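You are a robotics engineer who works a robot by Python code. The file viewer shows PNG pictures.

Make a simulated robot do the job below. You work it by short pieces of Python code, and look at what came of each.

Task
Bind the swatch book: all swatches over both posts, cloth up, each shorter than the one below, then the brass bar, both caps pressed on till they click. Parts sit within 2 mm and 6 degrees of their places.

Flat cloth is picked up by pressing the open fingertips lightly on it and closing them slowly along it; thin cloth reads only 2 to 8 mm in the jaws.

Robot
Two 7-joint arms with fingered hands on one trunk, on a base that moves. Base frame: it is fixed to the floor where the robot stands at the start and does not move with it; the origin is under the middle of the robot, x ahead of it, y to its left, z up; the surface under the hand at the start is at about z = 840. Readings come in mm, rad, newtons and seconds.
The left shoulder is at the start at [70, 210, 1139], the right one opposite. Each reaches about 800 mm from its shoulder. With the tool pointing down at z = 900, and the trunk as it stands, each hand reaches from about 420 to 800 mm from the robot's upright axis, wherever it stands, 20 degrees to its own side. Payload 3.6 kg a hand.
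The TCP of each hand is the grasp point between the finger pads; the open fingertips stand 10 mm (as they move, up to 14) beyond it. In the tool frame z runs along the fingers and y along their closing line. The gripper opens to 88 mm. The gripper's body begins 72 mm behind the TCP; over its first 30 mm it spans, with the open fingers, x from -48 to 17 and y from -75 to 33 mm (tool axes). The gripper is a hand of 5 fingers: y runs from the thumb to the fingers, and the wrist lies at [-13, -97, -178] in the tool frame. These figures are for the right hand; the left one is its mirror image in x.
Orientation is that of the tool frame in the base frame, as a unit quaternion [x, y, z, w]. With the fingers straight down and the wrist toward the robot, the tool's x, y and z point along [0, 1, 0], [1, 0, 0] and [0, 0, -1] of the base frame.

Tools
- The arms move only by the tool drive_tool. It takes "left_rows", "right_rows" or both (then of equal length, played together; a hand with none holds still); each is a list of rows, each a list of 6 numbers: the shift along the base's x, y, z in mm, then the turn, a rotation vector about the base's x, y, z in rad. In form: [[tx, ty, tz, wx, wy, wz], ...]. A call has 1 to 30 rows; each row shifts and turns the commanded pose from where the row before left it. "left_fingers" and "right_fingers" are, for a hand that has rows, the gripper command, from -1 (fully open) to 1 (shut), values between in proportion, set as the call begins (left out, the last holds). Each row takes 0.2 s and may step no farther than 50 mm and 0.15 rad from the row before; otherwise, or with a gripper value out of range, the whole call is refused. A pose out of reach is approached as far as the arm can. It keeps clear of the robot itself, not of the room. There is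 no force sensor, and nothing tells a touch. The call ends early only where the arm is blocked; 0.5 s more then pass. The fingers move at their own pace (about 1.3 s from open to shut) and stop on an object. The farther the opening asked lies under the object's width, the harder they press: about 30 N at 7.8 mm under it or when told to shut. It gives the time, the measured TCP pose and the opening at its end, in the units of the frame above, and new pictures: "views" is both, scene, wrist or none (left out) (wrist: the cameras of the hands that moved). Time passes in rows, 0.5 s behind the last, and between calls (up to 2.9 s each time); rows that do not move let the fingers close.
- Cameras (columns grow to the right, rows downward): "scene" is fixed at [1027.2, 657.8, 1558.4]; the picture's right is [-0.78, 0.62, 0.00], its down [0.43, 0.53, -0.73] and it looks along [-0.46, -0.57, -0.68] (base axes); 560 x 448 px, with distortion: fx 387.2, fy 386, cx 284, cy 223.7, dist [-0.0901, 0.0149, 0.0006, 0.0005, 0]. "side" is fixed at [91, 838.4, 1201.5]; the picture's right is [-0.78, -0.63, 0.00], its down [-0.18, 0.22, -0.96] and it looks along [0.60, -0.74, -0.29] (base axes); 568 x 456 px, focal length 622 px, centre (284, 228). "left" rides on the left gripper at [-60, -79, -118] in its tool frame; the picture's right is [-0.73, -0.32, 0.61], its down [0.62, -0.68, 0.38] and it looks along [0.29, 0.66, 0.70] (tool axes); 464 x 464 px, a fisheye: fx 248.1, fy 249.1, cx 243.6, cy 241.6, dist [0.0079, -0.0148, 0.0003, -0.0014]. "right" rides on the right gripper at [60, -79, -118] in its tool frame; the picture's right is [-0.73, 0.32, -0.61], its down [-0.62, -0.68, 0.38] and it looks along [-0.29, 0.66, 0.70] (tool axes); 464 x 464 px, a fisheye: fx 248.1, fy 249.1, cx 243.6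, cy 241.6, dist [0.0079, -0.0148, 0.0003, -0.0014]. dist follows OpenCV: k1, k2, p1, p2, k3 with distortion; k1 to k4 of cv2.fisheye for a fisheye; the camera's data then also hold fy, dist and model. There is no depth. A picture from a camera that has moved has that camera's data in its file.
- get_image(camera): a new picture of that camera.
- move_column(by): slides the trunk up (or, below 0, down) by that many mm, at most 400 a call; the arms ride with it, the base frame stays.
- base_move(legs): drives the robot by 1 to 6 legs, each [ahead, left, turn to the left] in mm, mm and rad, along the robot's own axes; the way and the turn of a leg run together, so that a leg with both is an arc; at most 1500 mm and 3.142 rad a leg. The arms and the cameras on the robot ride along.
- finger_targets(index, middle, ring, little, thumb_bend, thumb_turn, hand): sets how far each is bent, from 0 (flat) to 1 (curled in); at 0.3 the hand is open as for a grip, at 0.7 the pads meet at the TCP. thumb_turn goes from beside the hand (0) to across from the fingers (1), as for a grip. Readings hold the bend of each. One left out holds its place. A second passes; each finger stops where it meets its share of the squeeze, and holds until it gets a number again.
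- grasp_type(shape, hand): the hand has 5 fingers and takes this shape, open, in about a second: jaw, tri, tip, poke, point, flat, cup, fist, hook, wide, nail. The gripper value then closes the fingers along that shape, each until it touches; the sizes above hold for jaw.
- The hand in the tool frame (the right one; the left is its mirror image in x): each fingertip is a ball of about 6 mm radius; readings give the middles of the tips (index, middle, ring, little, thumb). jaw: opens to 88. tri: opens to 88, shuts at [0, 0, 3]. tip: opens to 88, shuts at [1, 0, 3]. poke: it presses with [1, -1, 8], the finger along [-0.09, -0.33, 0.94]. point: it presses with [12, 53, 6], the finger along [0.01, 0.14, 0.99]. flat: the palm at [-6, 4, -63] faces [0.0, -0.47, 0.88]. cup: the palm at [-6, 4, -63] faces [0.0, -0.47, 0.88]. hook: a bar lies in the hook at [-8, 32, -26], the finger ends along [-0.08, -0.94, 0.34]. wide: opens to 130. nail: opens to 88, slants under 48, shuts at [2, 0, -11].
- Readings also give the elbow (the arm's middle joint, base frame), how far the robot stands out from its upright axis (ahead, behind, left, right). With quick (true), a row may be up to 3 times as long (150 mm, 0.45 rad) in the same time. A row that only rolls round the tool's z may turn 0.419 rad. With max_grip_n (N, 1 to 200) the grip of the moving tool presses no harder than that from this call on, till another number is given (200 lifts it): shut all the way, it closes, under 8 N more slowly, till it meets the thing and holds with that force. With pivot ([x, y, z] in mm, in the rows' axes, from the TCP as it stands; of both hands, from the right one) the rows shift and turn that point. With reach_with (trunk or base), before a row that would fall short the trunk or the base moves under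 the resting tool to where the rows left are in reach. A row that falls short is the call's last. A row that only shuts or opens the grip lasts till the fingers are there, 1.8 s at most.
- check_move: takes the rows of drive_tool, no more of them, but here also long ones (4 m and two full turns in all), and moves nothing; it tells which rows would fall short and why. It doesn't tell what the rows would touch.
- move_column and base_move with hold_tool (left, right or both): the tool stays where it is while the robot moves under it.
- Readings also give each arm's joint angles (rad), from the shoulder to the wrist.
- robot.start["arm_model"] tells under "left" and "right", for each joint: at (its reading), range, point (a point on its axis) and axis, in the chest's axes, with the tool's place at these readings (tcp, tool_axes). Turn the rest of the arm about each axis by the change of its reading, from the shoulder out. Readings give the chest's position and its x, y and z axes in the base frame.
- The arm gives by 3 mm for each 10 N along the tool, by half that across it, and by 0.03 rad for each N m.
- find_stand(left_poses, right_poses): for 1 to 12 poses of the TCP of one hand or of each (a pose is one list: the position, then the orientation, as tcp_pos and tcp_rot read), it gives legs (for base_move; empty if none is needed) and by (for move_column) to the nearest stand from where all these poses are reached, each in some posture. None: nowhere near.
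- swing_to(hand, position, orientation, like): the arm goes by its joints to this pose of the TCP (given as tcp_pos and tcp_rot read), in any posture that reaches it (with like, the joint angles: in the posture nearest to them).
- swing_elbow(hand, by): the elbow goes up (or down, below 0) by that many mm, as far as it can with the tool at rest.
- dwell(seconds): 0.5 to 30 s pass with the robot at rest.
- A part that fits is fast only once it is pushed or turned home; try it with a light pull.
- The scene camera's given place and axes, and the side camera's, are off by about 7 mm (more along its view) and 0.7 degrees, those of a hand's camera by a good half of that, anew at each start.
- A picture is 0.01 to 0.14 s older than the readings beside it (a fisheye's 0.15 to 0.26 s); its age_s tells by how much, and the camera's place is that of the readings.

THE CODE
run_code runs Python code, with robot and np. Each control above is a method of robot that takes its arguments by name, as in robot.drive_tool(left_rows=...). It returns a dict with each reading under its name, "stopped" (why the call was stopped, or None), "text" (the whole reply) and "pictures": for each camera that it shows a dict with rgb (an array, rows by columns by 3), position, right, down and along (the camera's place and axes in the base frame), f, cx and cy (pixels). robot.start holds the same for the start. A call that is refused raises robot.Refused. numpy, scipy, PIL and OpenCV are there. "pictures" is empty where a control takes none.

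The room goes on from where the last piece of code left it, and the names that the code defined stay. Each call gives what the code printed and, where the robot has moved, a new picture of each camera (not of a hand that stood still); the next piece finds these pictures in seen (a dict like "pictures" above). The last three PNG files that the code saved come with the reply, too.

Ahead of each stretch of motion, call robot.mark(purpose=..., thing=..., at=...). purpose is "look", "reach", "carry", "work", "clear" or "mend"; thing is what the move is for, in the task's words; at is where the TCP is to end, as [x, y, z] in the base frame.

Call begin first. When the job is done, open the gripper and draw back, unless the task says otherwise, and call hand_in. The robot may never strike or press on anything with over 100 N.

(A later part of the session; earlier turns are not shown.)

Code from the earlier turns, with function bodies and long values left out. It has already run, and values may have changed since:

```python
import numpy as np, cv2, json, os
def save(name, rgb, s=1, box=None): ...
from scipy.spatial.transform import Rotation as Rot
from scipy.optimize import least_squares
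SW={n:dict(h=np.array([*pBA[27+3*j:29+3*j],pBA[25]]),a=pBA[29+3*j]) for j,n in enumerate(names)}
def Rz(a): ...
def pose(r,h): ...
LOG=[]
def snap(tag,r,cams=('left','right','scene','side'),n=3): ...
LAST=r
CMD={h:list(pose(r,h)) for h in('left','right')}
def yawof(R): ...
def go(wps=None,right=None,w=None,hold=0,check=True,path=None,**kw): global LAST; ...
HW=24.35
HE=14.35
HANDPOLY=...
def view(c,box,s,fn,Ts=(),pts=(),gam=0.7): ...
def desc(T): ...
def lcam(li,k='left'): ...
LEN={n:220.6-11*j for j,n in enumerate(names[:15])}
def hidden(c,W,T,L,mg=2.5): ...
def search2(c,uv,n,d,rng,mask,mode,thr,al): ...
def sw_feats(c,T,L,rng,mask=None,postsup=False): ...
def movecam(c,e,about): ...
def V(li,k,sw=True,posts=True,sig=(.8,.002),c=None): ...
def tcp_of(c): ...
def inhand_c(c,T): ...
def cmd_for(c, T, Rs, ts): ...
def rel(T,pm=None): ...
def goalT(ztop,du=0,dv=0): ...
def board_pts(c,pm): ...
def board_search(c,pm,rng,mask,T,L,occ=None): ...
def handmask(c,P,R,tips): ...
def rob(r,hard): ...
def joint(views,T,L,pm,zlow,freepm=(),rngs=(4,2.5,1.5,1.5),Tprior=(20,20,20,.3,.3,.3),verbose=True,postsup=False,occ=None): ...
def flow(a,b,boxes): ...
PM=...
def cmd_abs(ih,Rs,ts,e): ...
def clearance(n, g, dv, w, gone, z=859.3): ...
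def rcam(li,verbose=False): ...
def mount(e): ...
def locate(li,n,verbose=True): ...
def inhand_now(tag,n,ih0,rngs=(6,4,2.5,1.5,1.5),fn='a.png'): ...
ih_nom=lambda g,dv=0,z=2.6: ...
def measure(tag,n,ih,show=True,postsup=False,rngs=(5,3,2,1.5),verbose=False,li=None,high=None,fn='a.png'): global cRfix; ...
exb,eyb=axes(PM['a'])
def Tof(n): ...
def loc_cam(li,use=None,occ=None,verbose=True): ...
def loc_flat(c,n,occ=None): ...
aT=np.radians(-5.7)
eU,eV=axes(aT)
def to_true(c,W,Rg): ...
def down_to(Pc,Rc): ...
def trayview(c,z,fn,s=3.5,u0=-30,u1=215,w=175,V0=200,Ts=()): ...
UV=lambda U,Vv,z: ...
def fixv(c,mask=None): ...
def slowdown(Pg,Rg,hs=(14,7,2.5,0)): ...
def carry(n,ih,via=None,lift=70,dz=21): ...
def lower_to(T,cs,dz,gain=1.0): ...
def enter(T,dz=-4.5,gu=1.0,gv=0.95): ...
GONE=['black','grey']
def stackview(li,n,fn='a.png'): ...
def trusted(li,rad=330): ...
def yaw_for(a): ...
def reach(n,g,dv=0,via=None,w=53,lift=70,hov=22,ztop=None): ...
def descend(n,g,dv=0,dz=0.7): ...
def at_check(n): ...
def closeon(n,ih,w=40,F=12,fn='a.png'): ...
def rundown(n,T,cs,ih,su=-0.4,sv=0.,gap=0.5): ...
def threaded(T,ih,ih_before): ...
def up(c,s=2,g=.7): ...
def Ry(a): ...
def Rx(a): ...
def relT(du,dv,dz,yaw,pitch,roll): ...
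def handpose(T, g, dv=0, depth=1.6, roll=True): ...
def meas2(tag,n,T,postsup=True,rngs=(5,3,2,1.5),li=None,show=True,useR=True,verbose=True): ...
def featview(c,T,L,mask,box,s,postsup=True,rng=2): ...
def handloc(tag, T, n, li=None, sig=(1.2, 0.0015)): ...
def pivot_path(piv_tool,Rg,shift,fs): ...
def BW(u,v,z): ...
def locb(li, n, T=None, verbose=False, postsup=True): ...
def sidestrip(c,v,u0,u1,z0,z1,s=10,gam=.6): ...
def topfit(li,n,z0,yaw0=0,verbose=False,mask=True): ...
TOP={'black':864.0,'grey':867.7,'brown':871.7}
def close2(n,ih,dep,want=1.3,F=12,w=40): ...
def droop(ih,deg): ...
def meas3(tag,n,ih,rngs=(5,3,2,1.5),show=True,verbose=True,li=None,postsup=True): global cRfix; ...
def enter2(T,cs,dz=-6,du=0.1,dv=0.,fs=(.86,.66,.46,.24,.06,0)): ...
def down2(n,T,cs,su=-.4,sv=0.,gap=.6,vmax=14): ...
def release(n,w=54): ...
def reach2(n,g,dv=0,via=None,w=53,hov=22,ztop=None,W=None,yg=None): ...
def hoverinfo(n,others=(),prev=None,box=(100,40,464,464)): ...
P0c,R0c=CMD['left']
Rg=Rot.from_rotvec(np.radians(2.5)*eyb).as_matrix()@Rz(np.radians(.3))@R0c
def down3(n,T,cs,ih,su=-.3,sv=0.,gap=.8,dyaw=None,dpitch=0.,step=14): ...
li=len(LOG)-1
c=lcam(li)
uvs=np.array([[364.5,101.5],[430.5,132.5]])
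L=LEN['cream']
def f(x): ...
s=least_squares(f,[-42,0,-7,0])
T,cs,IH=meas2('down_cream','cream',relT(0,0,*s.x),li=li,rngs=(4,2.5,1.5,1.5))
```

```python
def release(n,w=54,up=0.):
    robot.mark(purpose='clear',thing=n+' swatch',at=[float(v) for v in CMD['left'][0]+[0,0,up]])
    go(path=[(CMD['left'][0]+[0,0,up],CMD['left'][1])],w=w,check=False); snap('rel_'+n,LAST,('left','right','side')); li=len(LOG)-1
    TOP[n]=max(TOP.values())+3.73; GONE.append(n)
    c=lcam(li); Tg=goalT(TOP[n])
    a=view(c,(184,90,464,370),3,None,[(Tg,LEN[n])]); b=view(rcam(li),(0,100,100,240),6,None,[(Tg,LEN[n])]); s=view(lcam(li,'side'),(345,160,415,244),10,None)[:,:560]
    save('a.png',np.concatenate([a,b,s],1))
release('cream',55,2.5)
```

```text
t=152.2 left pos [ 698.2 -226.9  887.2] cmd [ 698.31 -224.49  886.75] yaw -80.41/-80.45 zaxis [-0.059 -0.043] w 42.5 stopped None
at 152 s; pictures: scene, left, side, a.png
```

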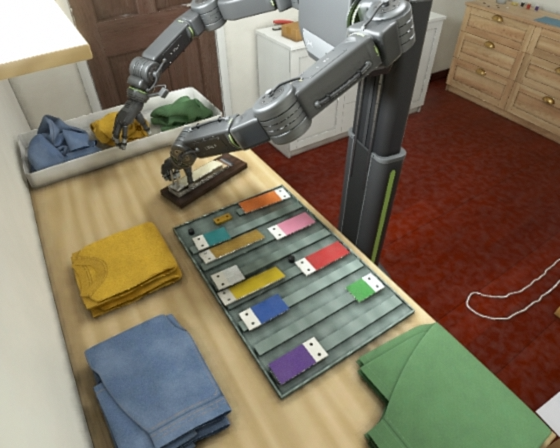

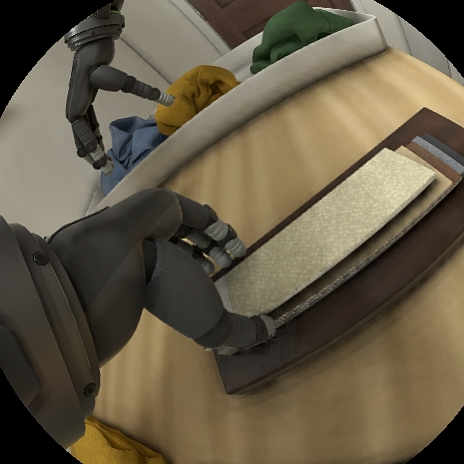

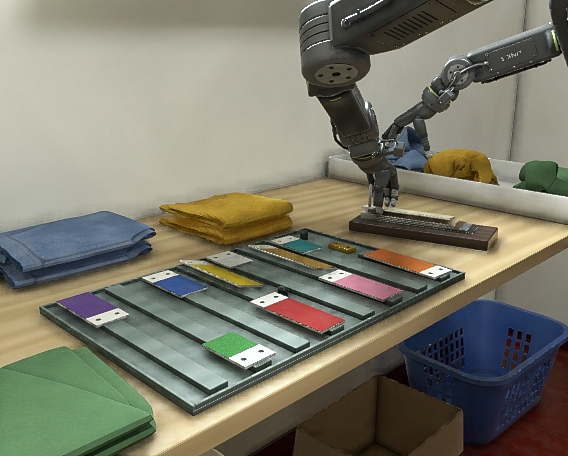

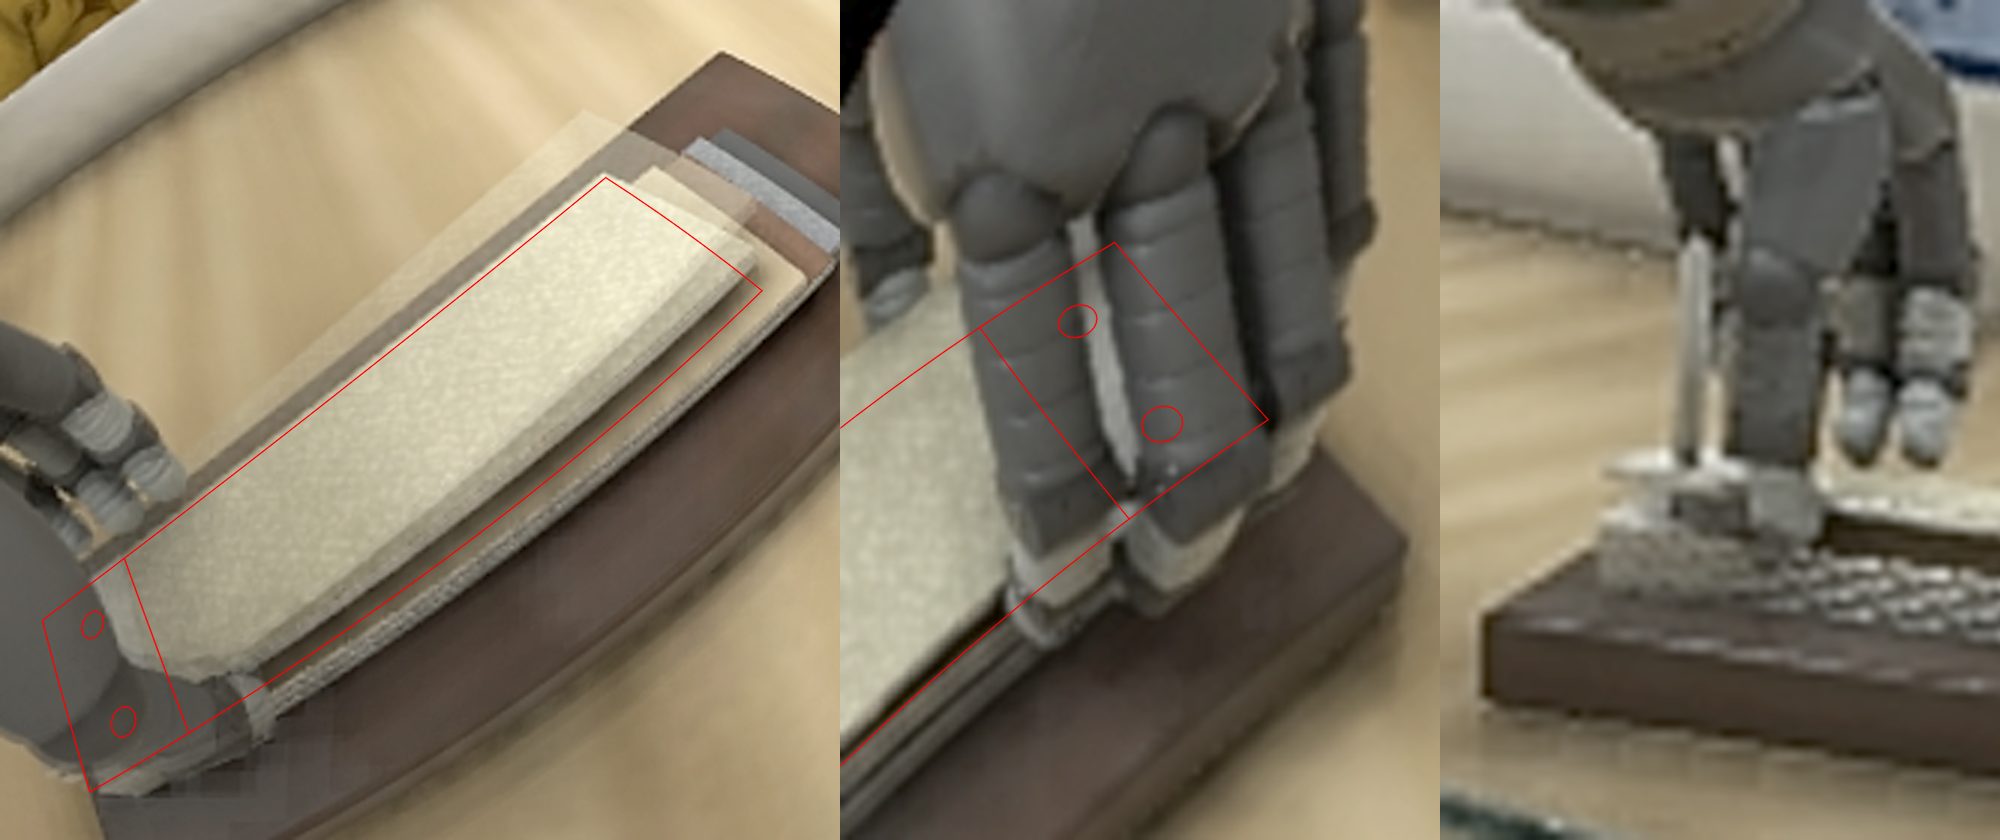

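```python
snap('rel_cream2',LAST,('left','right','side')); li=len(LOG)-1
def show3(li,T,n,fn='a.png'):
    a=view(lcam(li),(184,90,464,370),3,None,[(T,LEN[n])]); b=view(rcam(li),(0,100,100,240),6,None,[(T,LEN[n])]); s=view(lcam(li,'side'),(345,160,415,244),10,None)[:,:560]
    save(fn,np.concatenate([a,b,s],1))
show3(li,goalT(TOP['cream']),'cream'); save('b.png',view(lcam(li,'side'),(345,160,510,252),8,None))
p=robot.get_image(camera='left'); print({k:v for k,v in p.items() if k not in('pictures','text','arm_model')})
```

```text
{'stopped': None, 'taken': ''}
at 152 s; pictures: a.png, b.png
```

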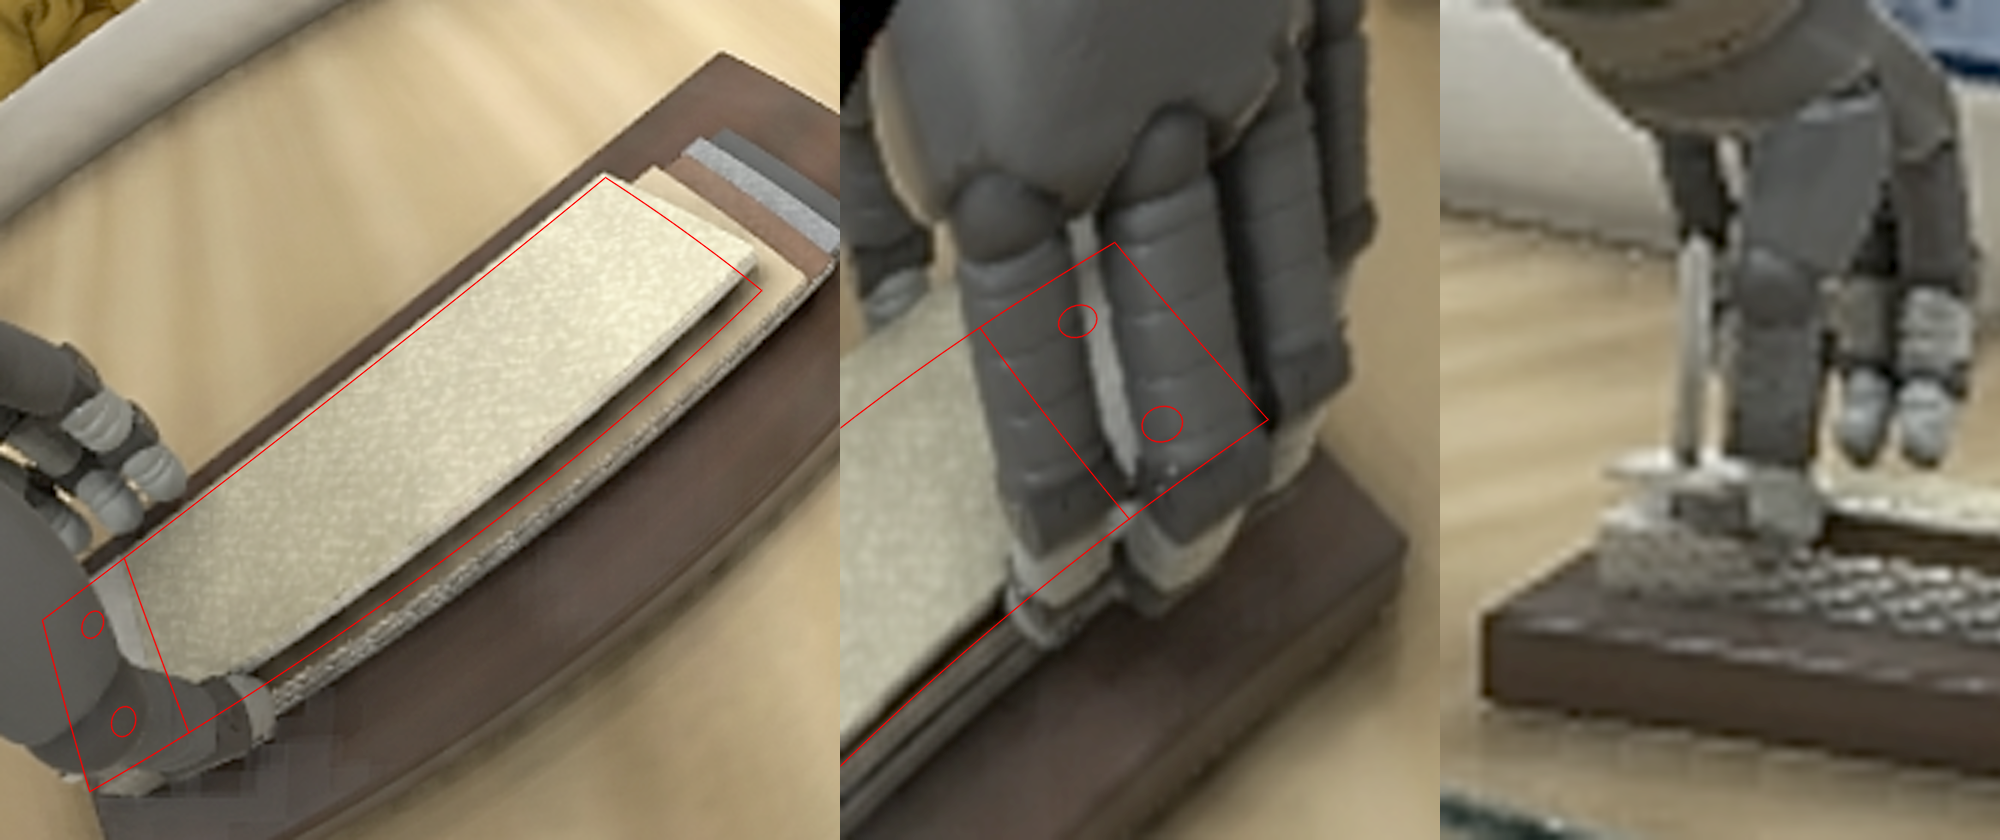

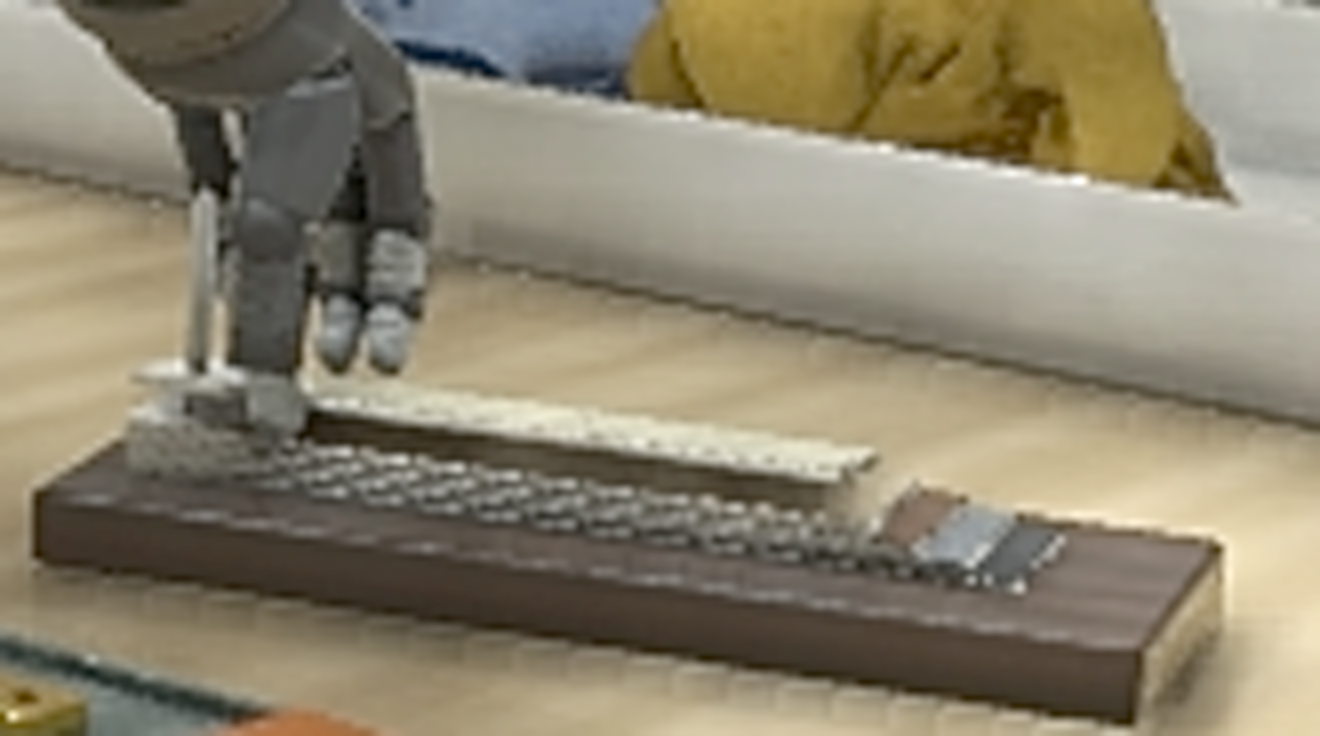

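```python
r=go(path=[(CMD['left'][0]+1.5*eyb,CMD['left'][1])],w=62,hold=2,check=False)
snap('rel_cream3',LAST,('left','right','side')); li=len(LOG)-1
show3(li,goalT(TOP['cream']),'cream'); print(LAST['left_fingertips'])
```

```text
t=153.1 left pos [ 697.3 -225.6  887.9] cmd [ 698.03 -223.02  886.75] yaw -80.52/-80.45 zaxis [-0.059 -0.045] w 60.4 stopped None
[[-4.9, 37.1, 3.2], [8.8, 37.4, 3.5], [22.8, 37.4, 0.0], [35.7, 38.3, -12.0], [0.0, -38.3, 2.3]]
at 153 s; pictures: scene, left, side, a.png
```

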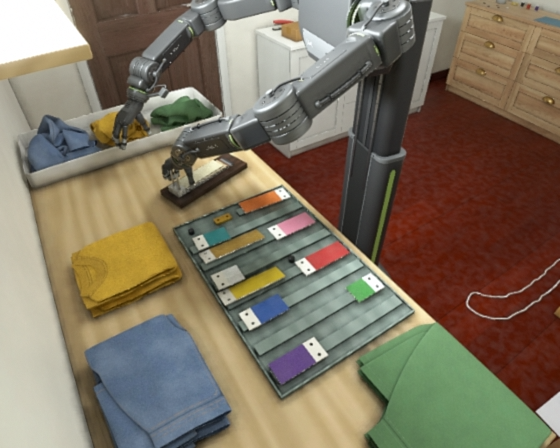

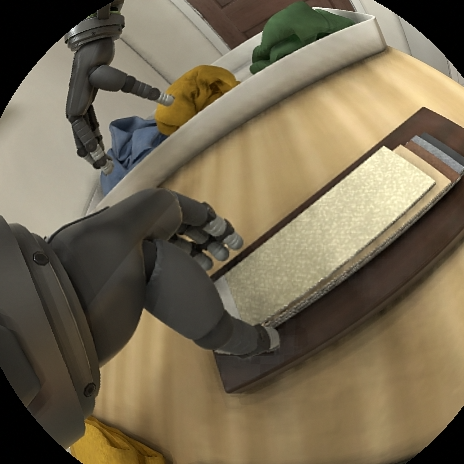

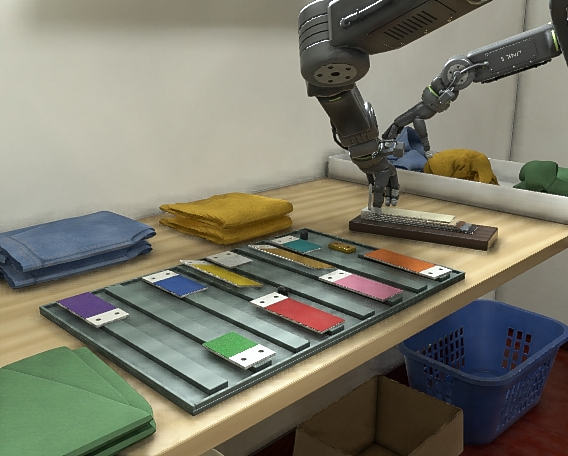

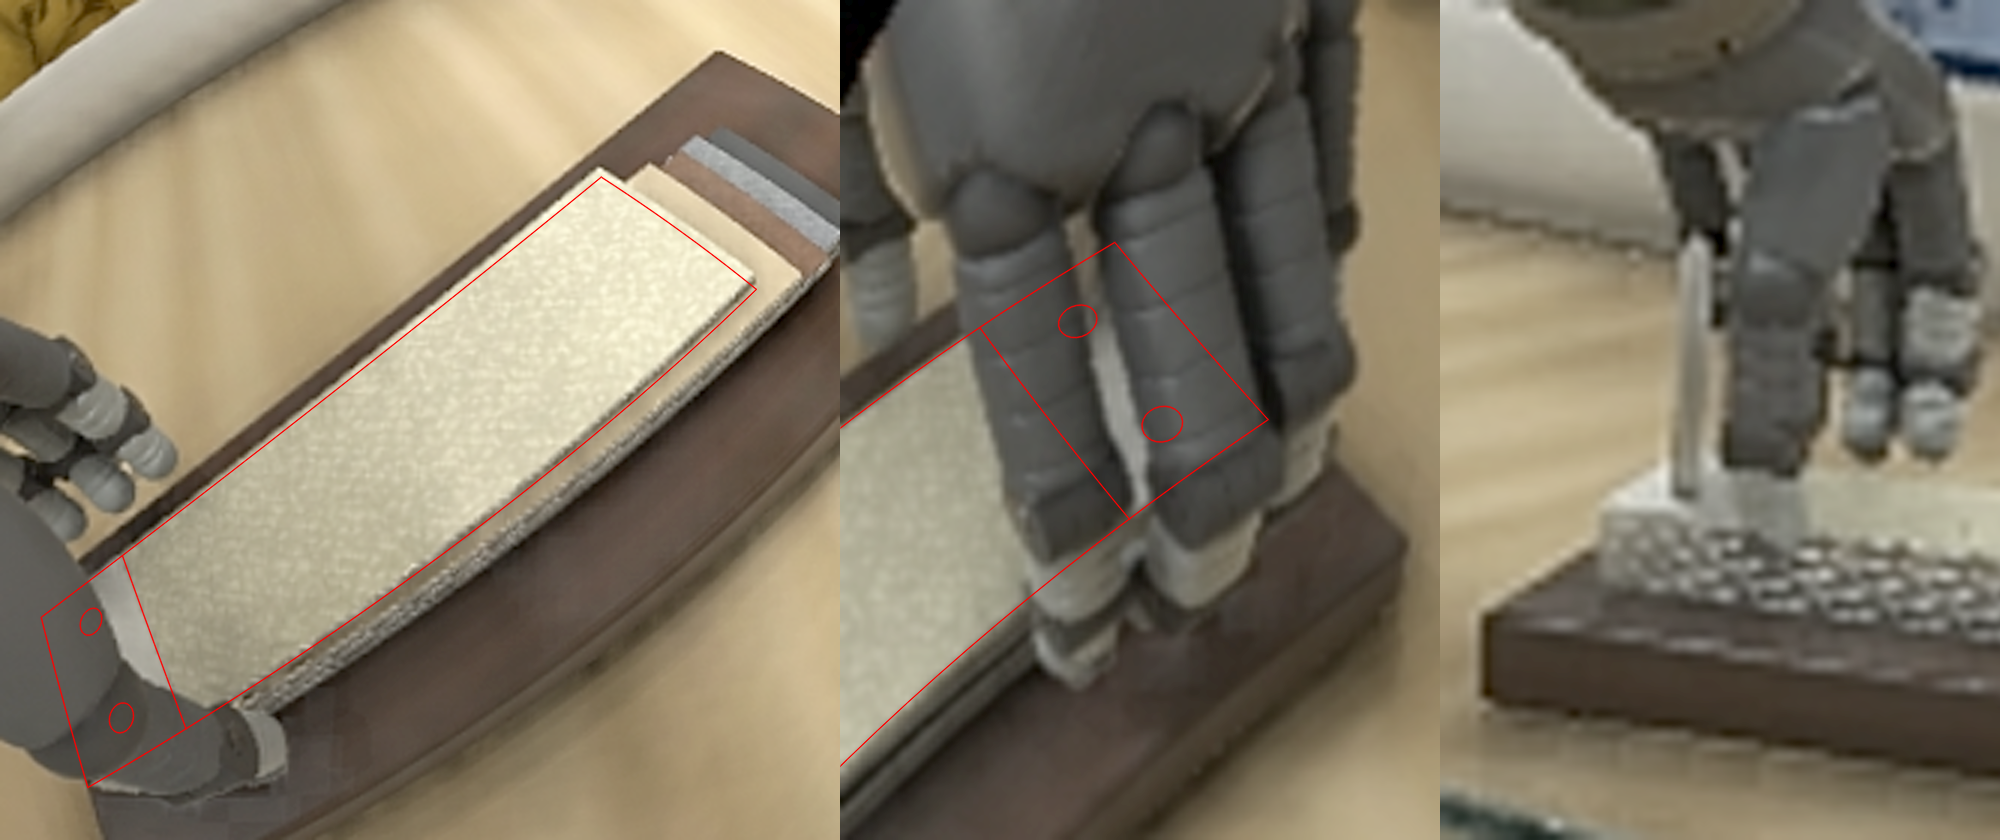

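```python
li=len(LOG)-1
T,cs=locb(li,'cream',relT(0,0,878.7-PM['zt'],1,0,0),verbose=True)
print([(i,t,np.round(r_['left_tcp_pos']).tolist(),round(yawof(pose(r_,'left')[1]))) for i,(t,r_,d) in enumerate(LOG) if 21<=i<=36 or 'hover' in t and i>36])
ims=[view(lcam(i),(0,0,464,464),1.4,None,[(Tof(m),LEN[m]) for m in('mustard','yellow','teal','white')]) for i in (23,25,26,32,33,35)]
save('a.png',np.concatenate([np.concatenate(ims[:3],1),np.concatenate(ims[3:],1)],0))
snap('look',LAST,('side','scene'),n=6); li=len(LOG)-1
save('b.png',view(lcam(li,'side'),(165,225,345,300),10,None)); save('c.png',view(lcam(li,'scene'),(180,220,300,310),12,None))
```

```text
view 0 shift [ 1.61 -1.26 -1.11] [-2.   0.1 -0.7] {0: (49, 0.1), 1: (57, 0.04), 2: (1, -0.34), 3: (11, -0.19), 4: (22, -0.06), 6: (35, 0.41)} posts  board (69, 0.04)
  view 1 shift [ 0.   -0.   -0.01] [-0. -0. -0.] {0: (5, -0.05), 1: (10, 0.32), 7: (6, -0.68)} posts  board 
  sigma [0.24 0.2  0.19] [0.16 0.14 0.13] {}
top [  0.26  -0.38 -53.74   0.87  -0.02   0.34] hand uvz [-29.01  -0.51 887.1 ] track [ 0.19 -3.95  0.35]
[(21, 'hover_grey2', [700.0, 152.0, 887.0], 20), (22, 'grey_slid', [700.0, 116.0, 868.0], -6), (23, 'at_grey3', [699.0, 111.0, 861.0], 12), (24, 'at_grey3', [699.0, 111.0, 861.0], 12), (25, 'grip_grey3', [699.0, 111.0, 861.0], 12), (26, 'lift_grey3', [699.0, 111.0, 880.0], 12), (27, 'high', [634.0, -239.0, 954.0], -80), (28, 'low', [632.0, -237.0, 940.0], -81), (29, 'in', [633.0, -239.0, 929.0], -81), (30, 'down', [632.0, -242.0, 876.0], -80), (31, 'rel_grey', [632.0, -241.0, 890.0], -81), (32, 'hover_brown', [598.0, 24.0, 880.0], -96), (33, 'at_brown', [599.0, 22.0, 856.0], -96), (34, 'grip_brown', [599.0, 22.0, 857.0], -96), (35, 'at_brown2', [598.0, 25.0, 858.0], -96), (36, 'grip_brown', [599.0, 25.0, 858.0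], -96), (52, 'sq_hover', [566.0, -255.0, 884.0], -80), (55, 'hover_tan', [656.0, 280.0, 881.0], -96), (62, 'hover_cream', [604.0, 415.0, 880.0], 84)]
at 153 s; pictures: a.png, b.png, c.png
```

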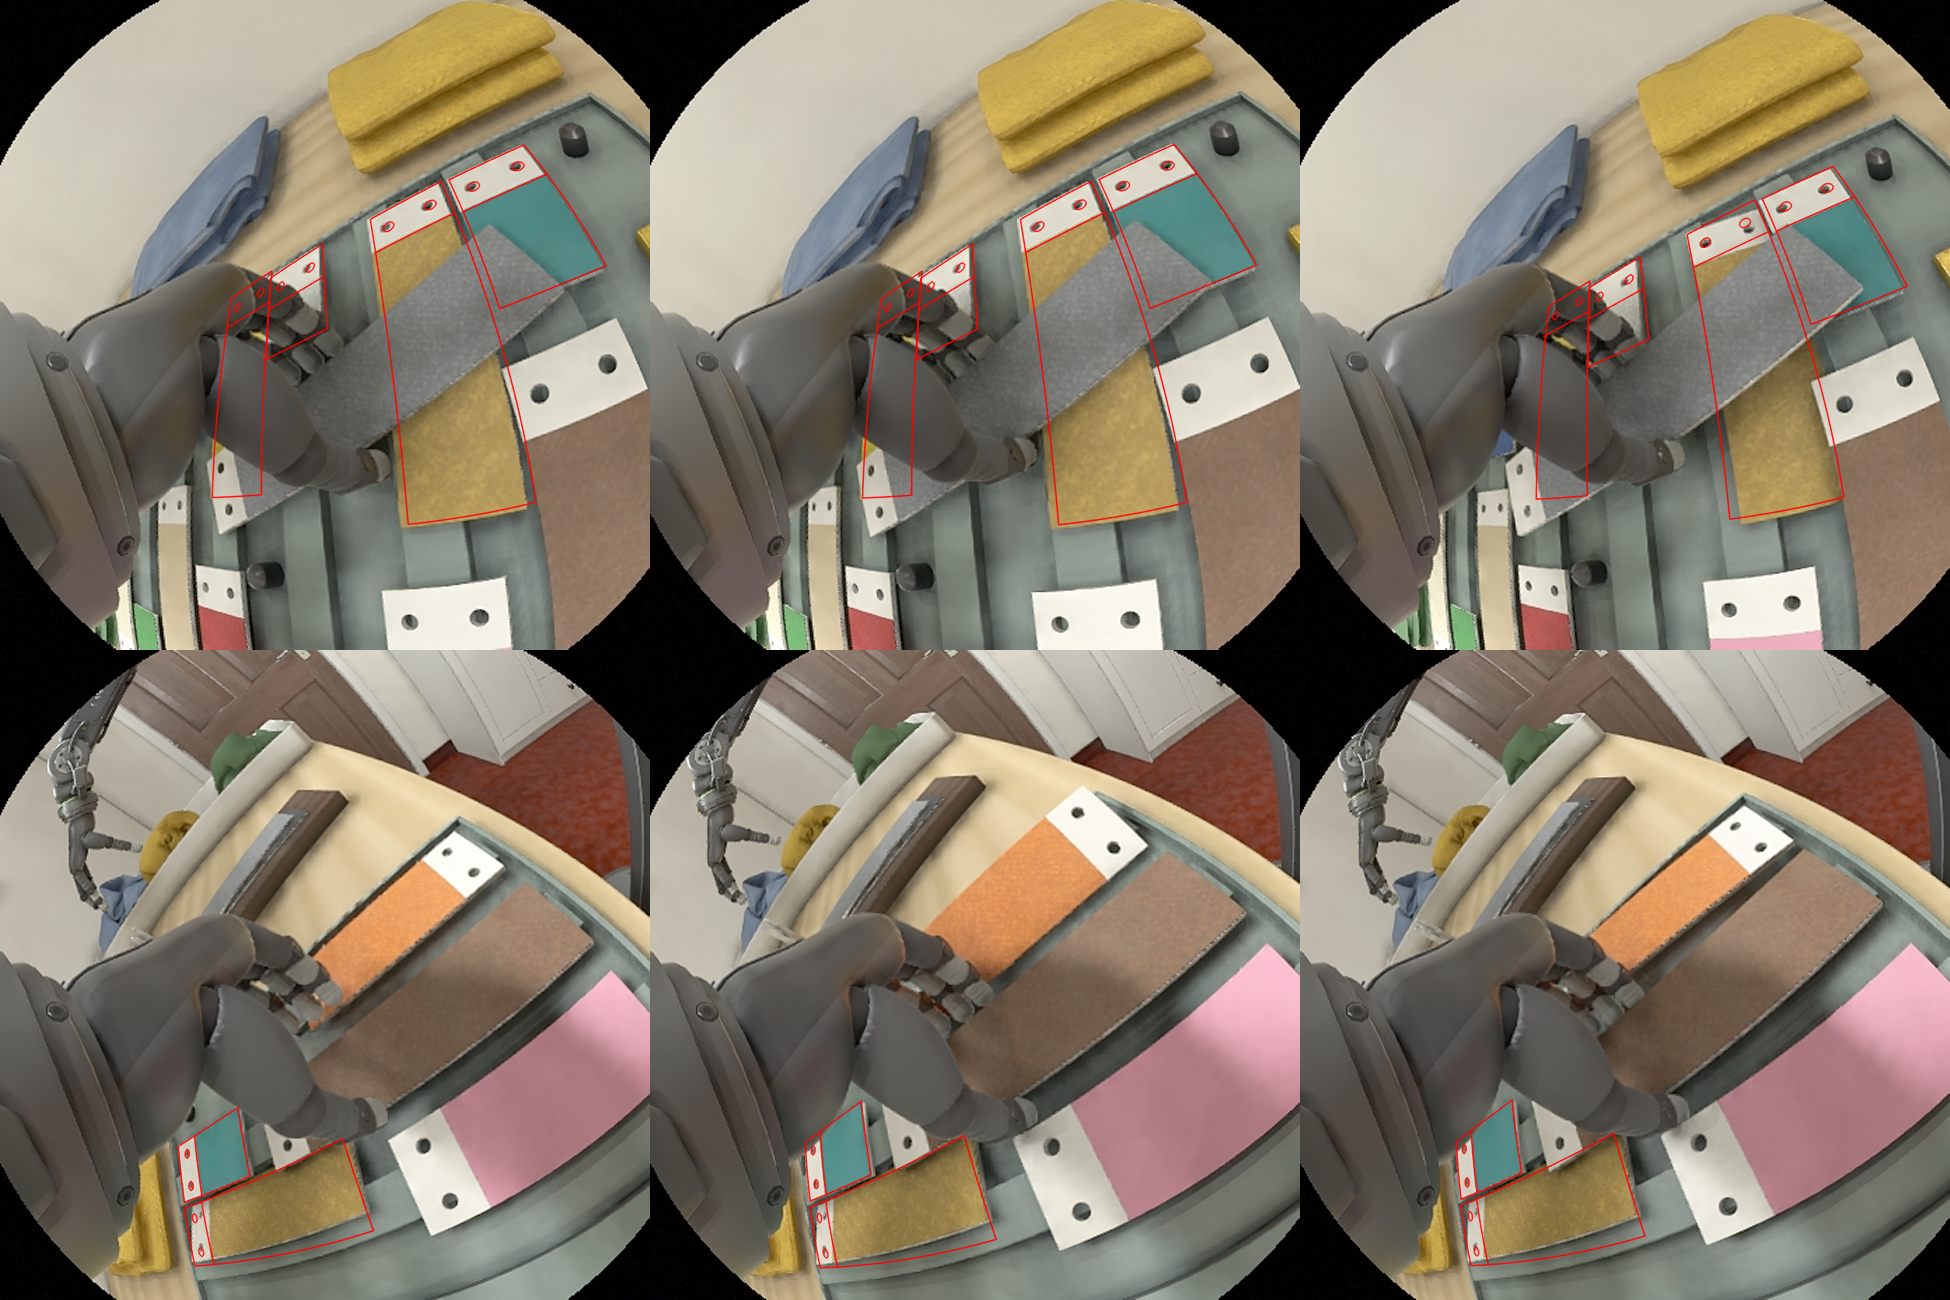

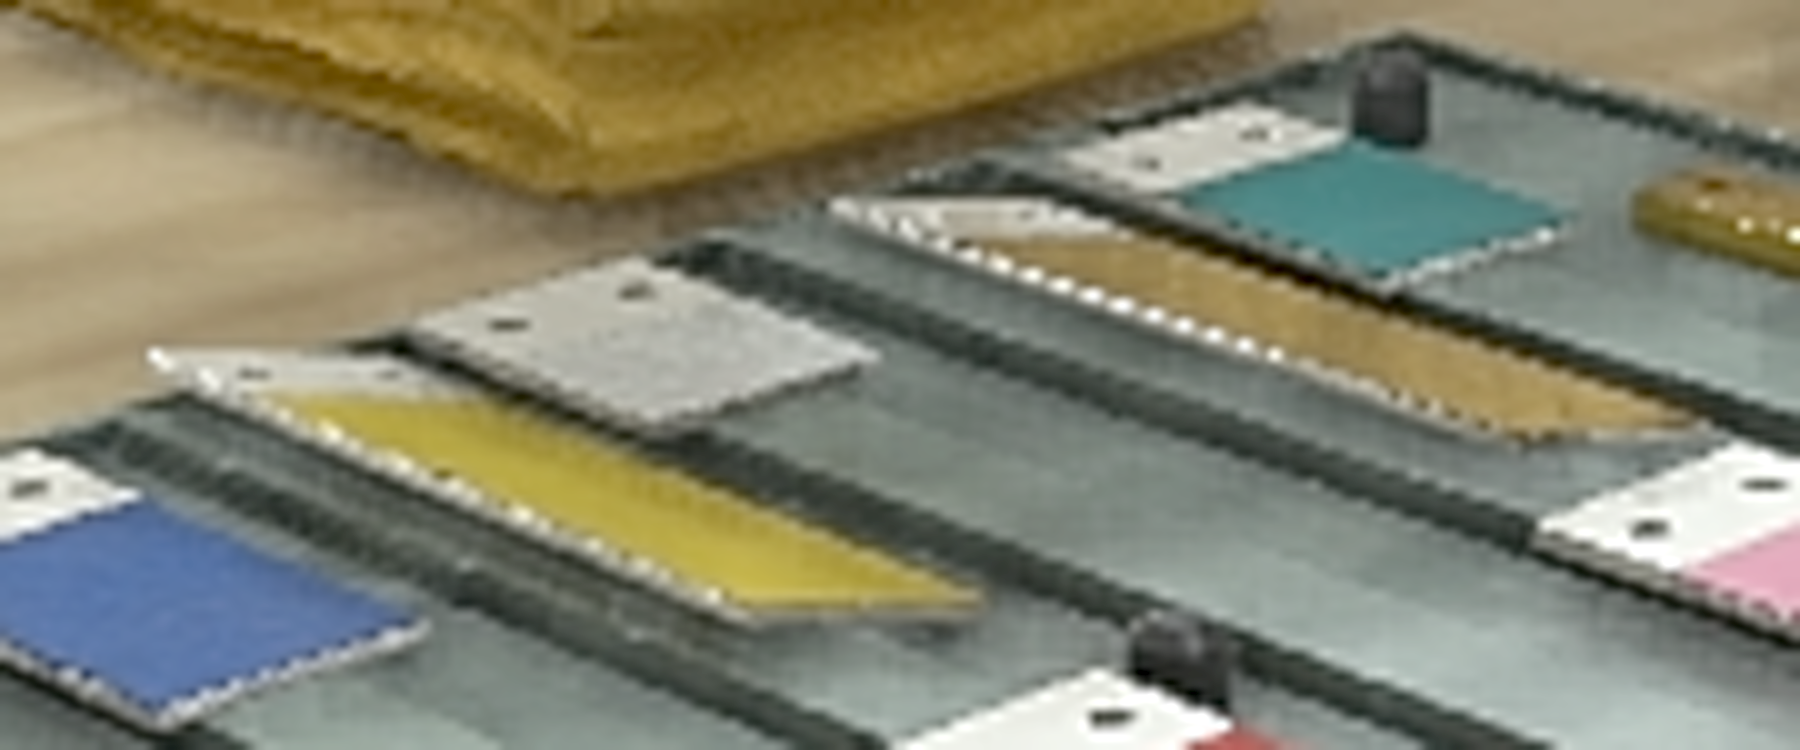

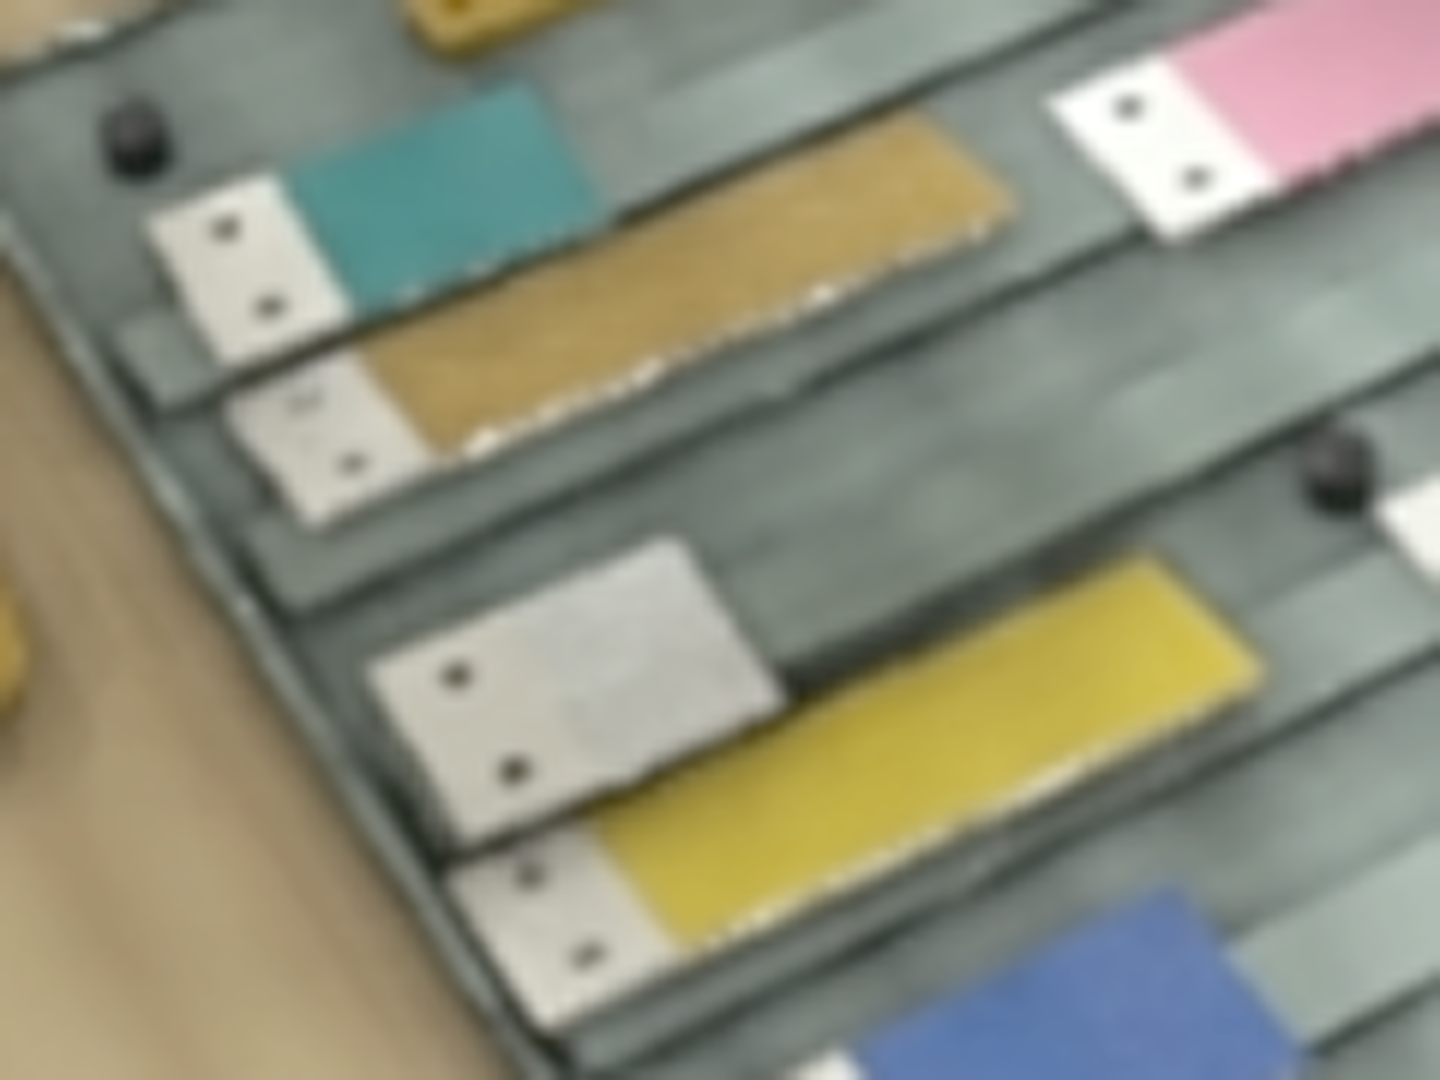

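```python
TOP['cream']=878.8
W=UV(701,178.7,866.5)
path,_=reach2('mustard',25,W=W,yg=-95.7,hov=20)
robot.mark(purpose='mend',thing='mustard swatch, tipped off its rail',at=[float(v) for v in W])
r=go(path=path,w=53)
snap('hover_mustard',LAST); li=len(LOG)-1
c=loc_cam(li,use=trusted(li)); print('track',(tcp_of(c)[0]-CMD['left'][0]).round(2))
def uvT(U,V_,z,yaw,pitch,roll): return (Rz(aT+np.radians(yaw))@Ry(-np.radians(pitch))@Rx(np.radians(roll)),UV(U,V_,z))
Tm=uvT(776.5,126.5,854.5,-3,1.5,14)
view(c,(100,40,464,464),2.8,'a.png',[(Tm,LEN['mustard']),(Tof('teal'),LEN['teal'])]); print(aT)
T_,c_=topfit(li,'cream',TOP['cream'],0); print('cream top %.2f'%T_[1][2],rel(T_).round(2))
```

```text
t=157.4 left pos [715.3 108.  887.5] cmd [715.28 108.19 886.5 ] yaw -95.50/-95.70 zaxis [ 0.002 -0.004] w 52.2 stopped None
  cam shift [ 0.61  1.95 -0.61] [-0.2  0.5  0.4] n 128 med px 0.13
track [0.24 0.54 0.68]
-0.09948376736367678
cream top 878.73 [  0.18   0.43 -54.66   1.03  -0.02  -0.01]
at 157 s; pictures: scene, left, side, a.png
```

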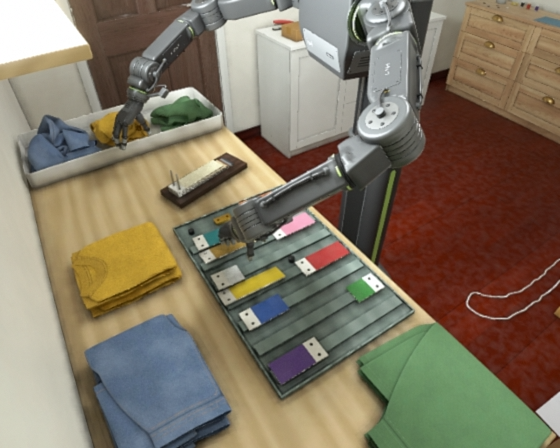

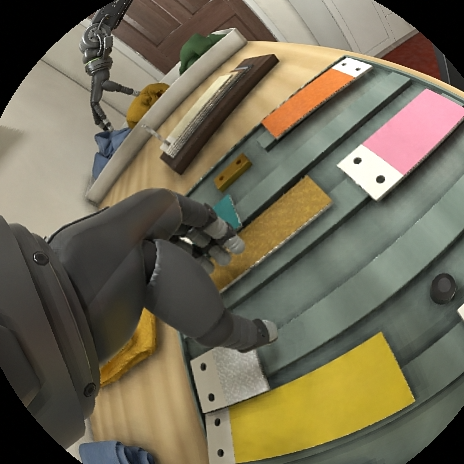

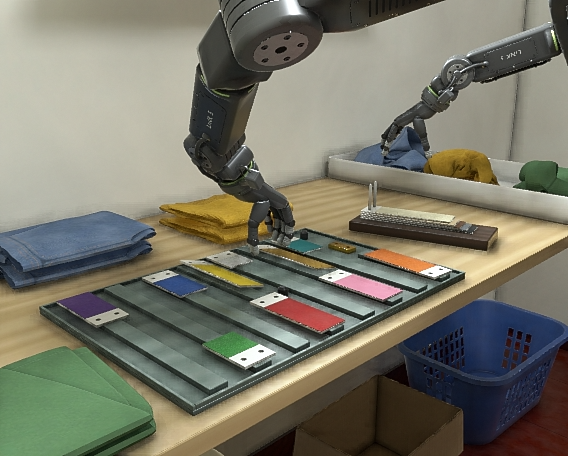

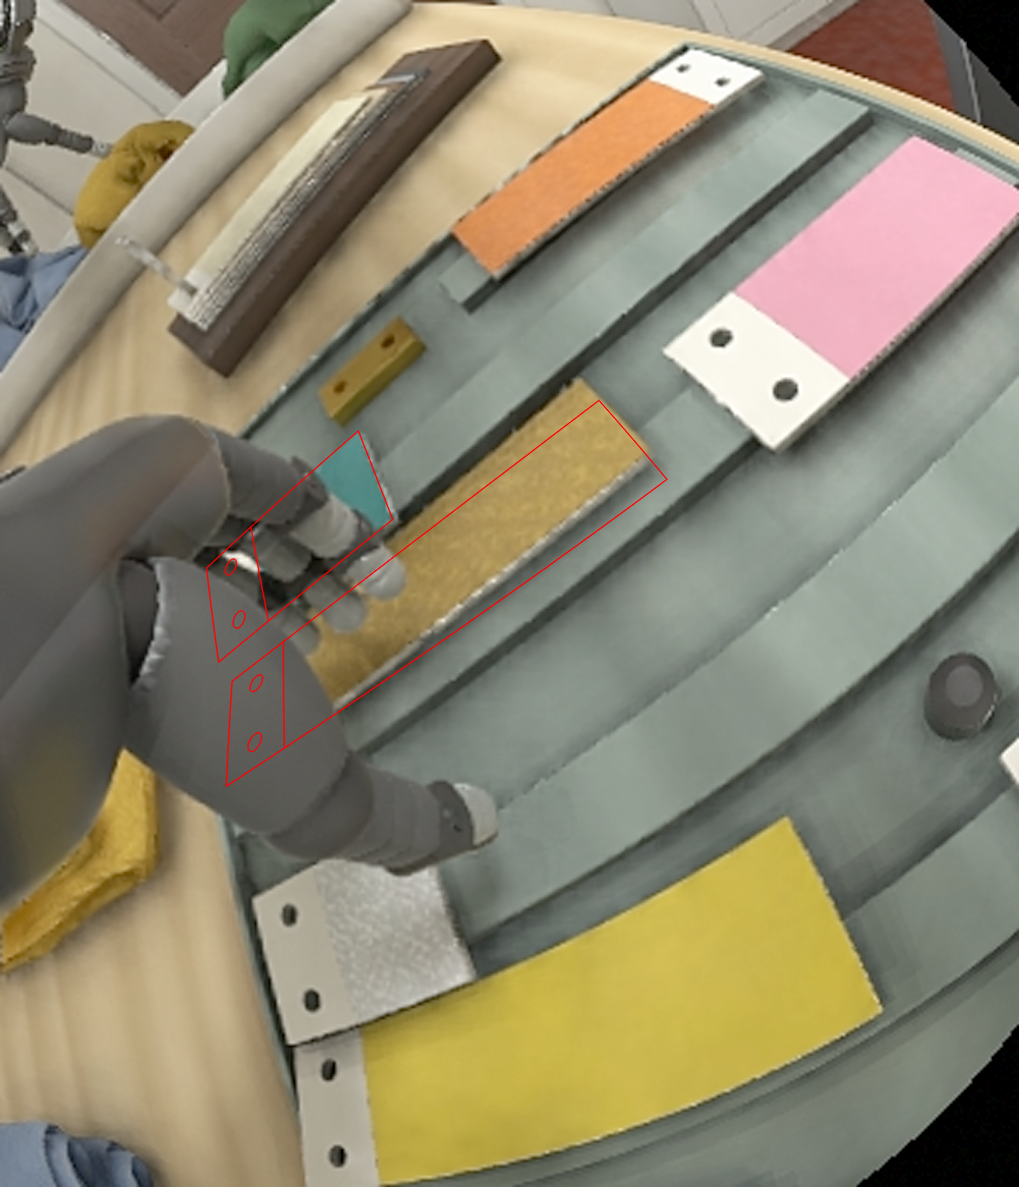

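```python
li=len(LOG)-1; cH=c
c32=loc_cam(32,use=['pink'],verbose=True)
def uvdesc(T):
    R=Rz(-aT)@T[0]; return np.round([T[1]@eU,T[1]@eV,T[1][2],np.degrees(np.arctan2(R[1,0],R[0,0])),np.degrees(np.arcsin(R[2,0])),np.degrees(np.arcsin(R[2,1]))],2)
def corners(T,L):
    W=np.array([[HE,HW,0],[HE,-HW,0],[HE-L,HW,0],[HE-L,-HW,0]])@T[0].T+T[1]; return np.c_[W@eU,W@eV,W[:,2]].round(1).tolist()
def fv(c,mask=None): return dict(c=c,mask=mask,sw=True,posts=False,sig=None,about=None,board=False)
vs=[fv(cH,HANDPOLY),fv(c32,HANDPOLY),fv(lcam(li,'side'))]
Tm,_,_=joint(vs[:2],uvT(776.5,127.5,854.7,0,0,15),LEN['mustard'],PM,0,rngs=(6,4,2.5,1.5,1.5),Tprior=(5,5,2,.06,.03,.06))
print('mustard',uvdesc(Tm),corners(Tm,LEN['mustard']))
Ty,_,_=joint(vs[:1],uvT(791,260.5,855,-2.5,0,15),LEN['yellow'],PM,0,rngs=(8,5,3,1.5,1.5),Tprior=(5,5,2,.06,.03,.06))
print('yellow',uvdesc(Ty),corners(Ty,LEN['yellow']))
out={}
for m in('white','orange','teal'):
    T_,e=loc_flat(cH,m); SW[m]=dict(h=T_[1],a=SW[m]['a']+e[2]); T_,e=loc_flat(cH,m); SW[m]=dict(h=T_[1],a=SW[m]['a']+e[2]); print(m,uvdesc(T_),e.round(2))
Ts=[(Tm,LEN['mustard']),(Ty,LEN['yellow'])]+[(Tof(m),LEN[m]) for m in('white','orange','teal')]
view(cH,(170,40,464,464),3,'a.png',Ts); view(lcam(li,'side'),(165,225,345,300),9,'b.png',Ts);
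```

```text
cam shift [0.13 0.32 0.48] [ 0.1 -0.6 -0.5] n 180 med px 0.1
  view 0 shift [0. 0. 0.] [0. 0. 0.] {0: (43, -0.33), 1: (30, 0.1), 4: (22, -0.01), 6: (43, 0.38)} posts  board 
  view 1 shift [0. 0. 0.] [0. 0. 0.] {0: (53, -1.07), 1: (39, -0.0), 2: (22, -0.07), 3: (22, -0.01), 4: (17, 0.25), 5: (40, 0.3), 6: (65, 0.31)} posts  board 
  sigma [0.07 0.1  0.07] [0.15 0.07 0.09] {}
mustard [775.93 124.04 854.42  -0.9   -0.19  13.11] [[790.7, 147.5, 859.9], [789.9, 100.1, 848.8], [625.1, 150.1, 860.5], [624.3, 102.7, 849.4]]
  view 0 shift [0. 0. 0.] [0. 0. 0.] {0: (43, -0.1), 1: (61, -0.1), 2: (21, 0.23), 3: (22, -0.36), 4: (22, -0.24), 5: (40, 0.12), 6: (43, 0.29)} posts  board 
  sigma [0.15 0.09 0.15] [0.28 0.16 0.07] {}
yellow [790.96 259.73 854.87  -2.02  -0.06  14.76] [[806.1, 282.8, 861.1], [804.5, 235.7, 848.7], [651.6, 288.2, 861.2], [650.0, 241.1, 848.8]]
white [783.02 212.59 856.6   -1.92   0.     0.  ] [ 0. -0. -0.]
orange [489.56  20.82 856.57 175.41   0.     0.  ] [ 0.    0.01 -0.  ]
teal [771.54  74.64 856.6   -3.29   0.     0.  ] [0.02 0.16 0.  ]
at 157 s; pictures: a.png, b.png
```

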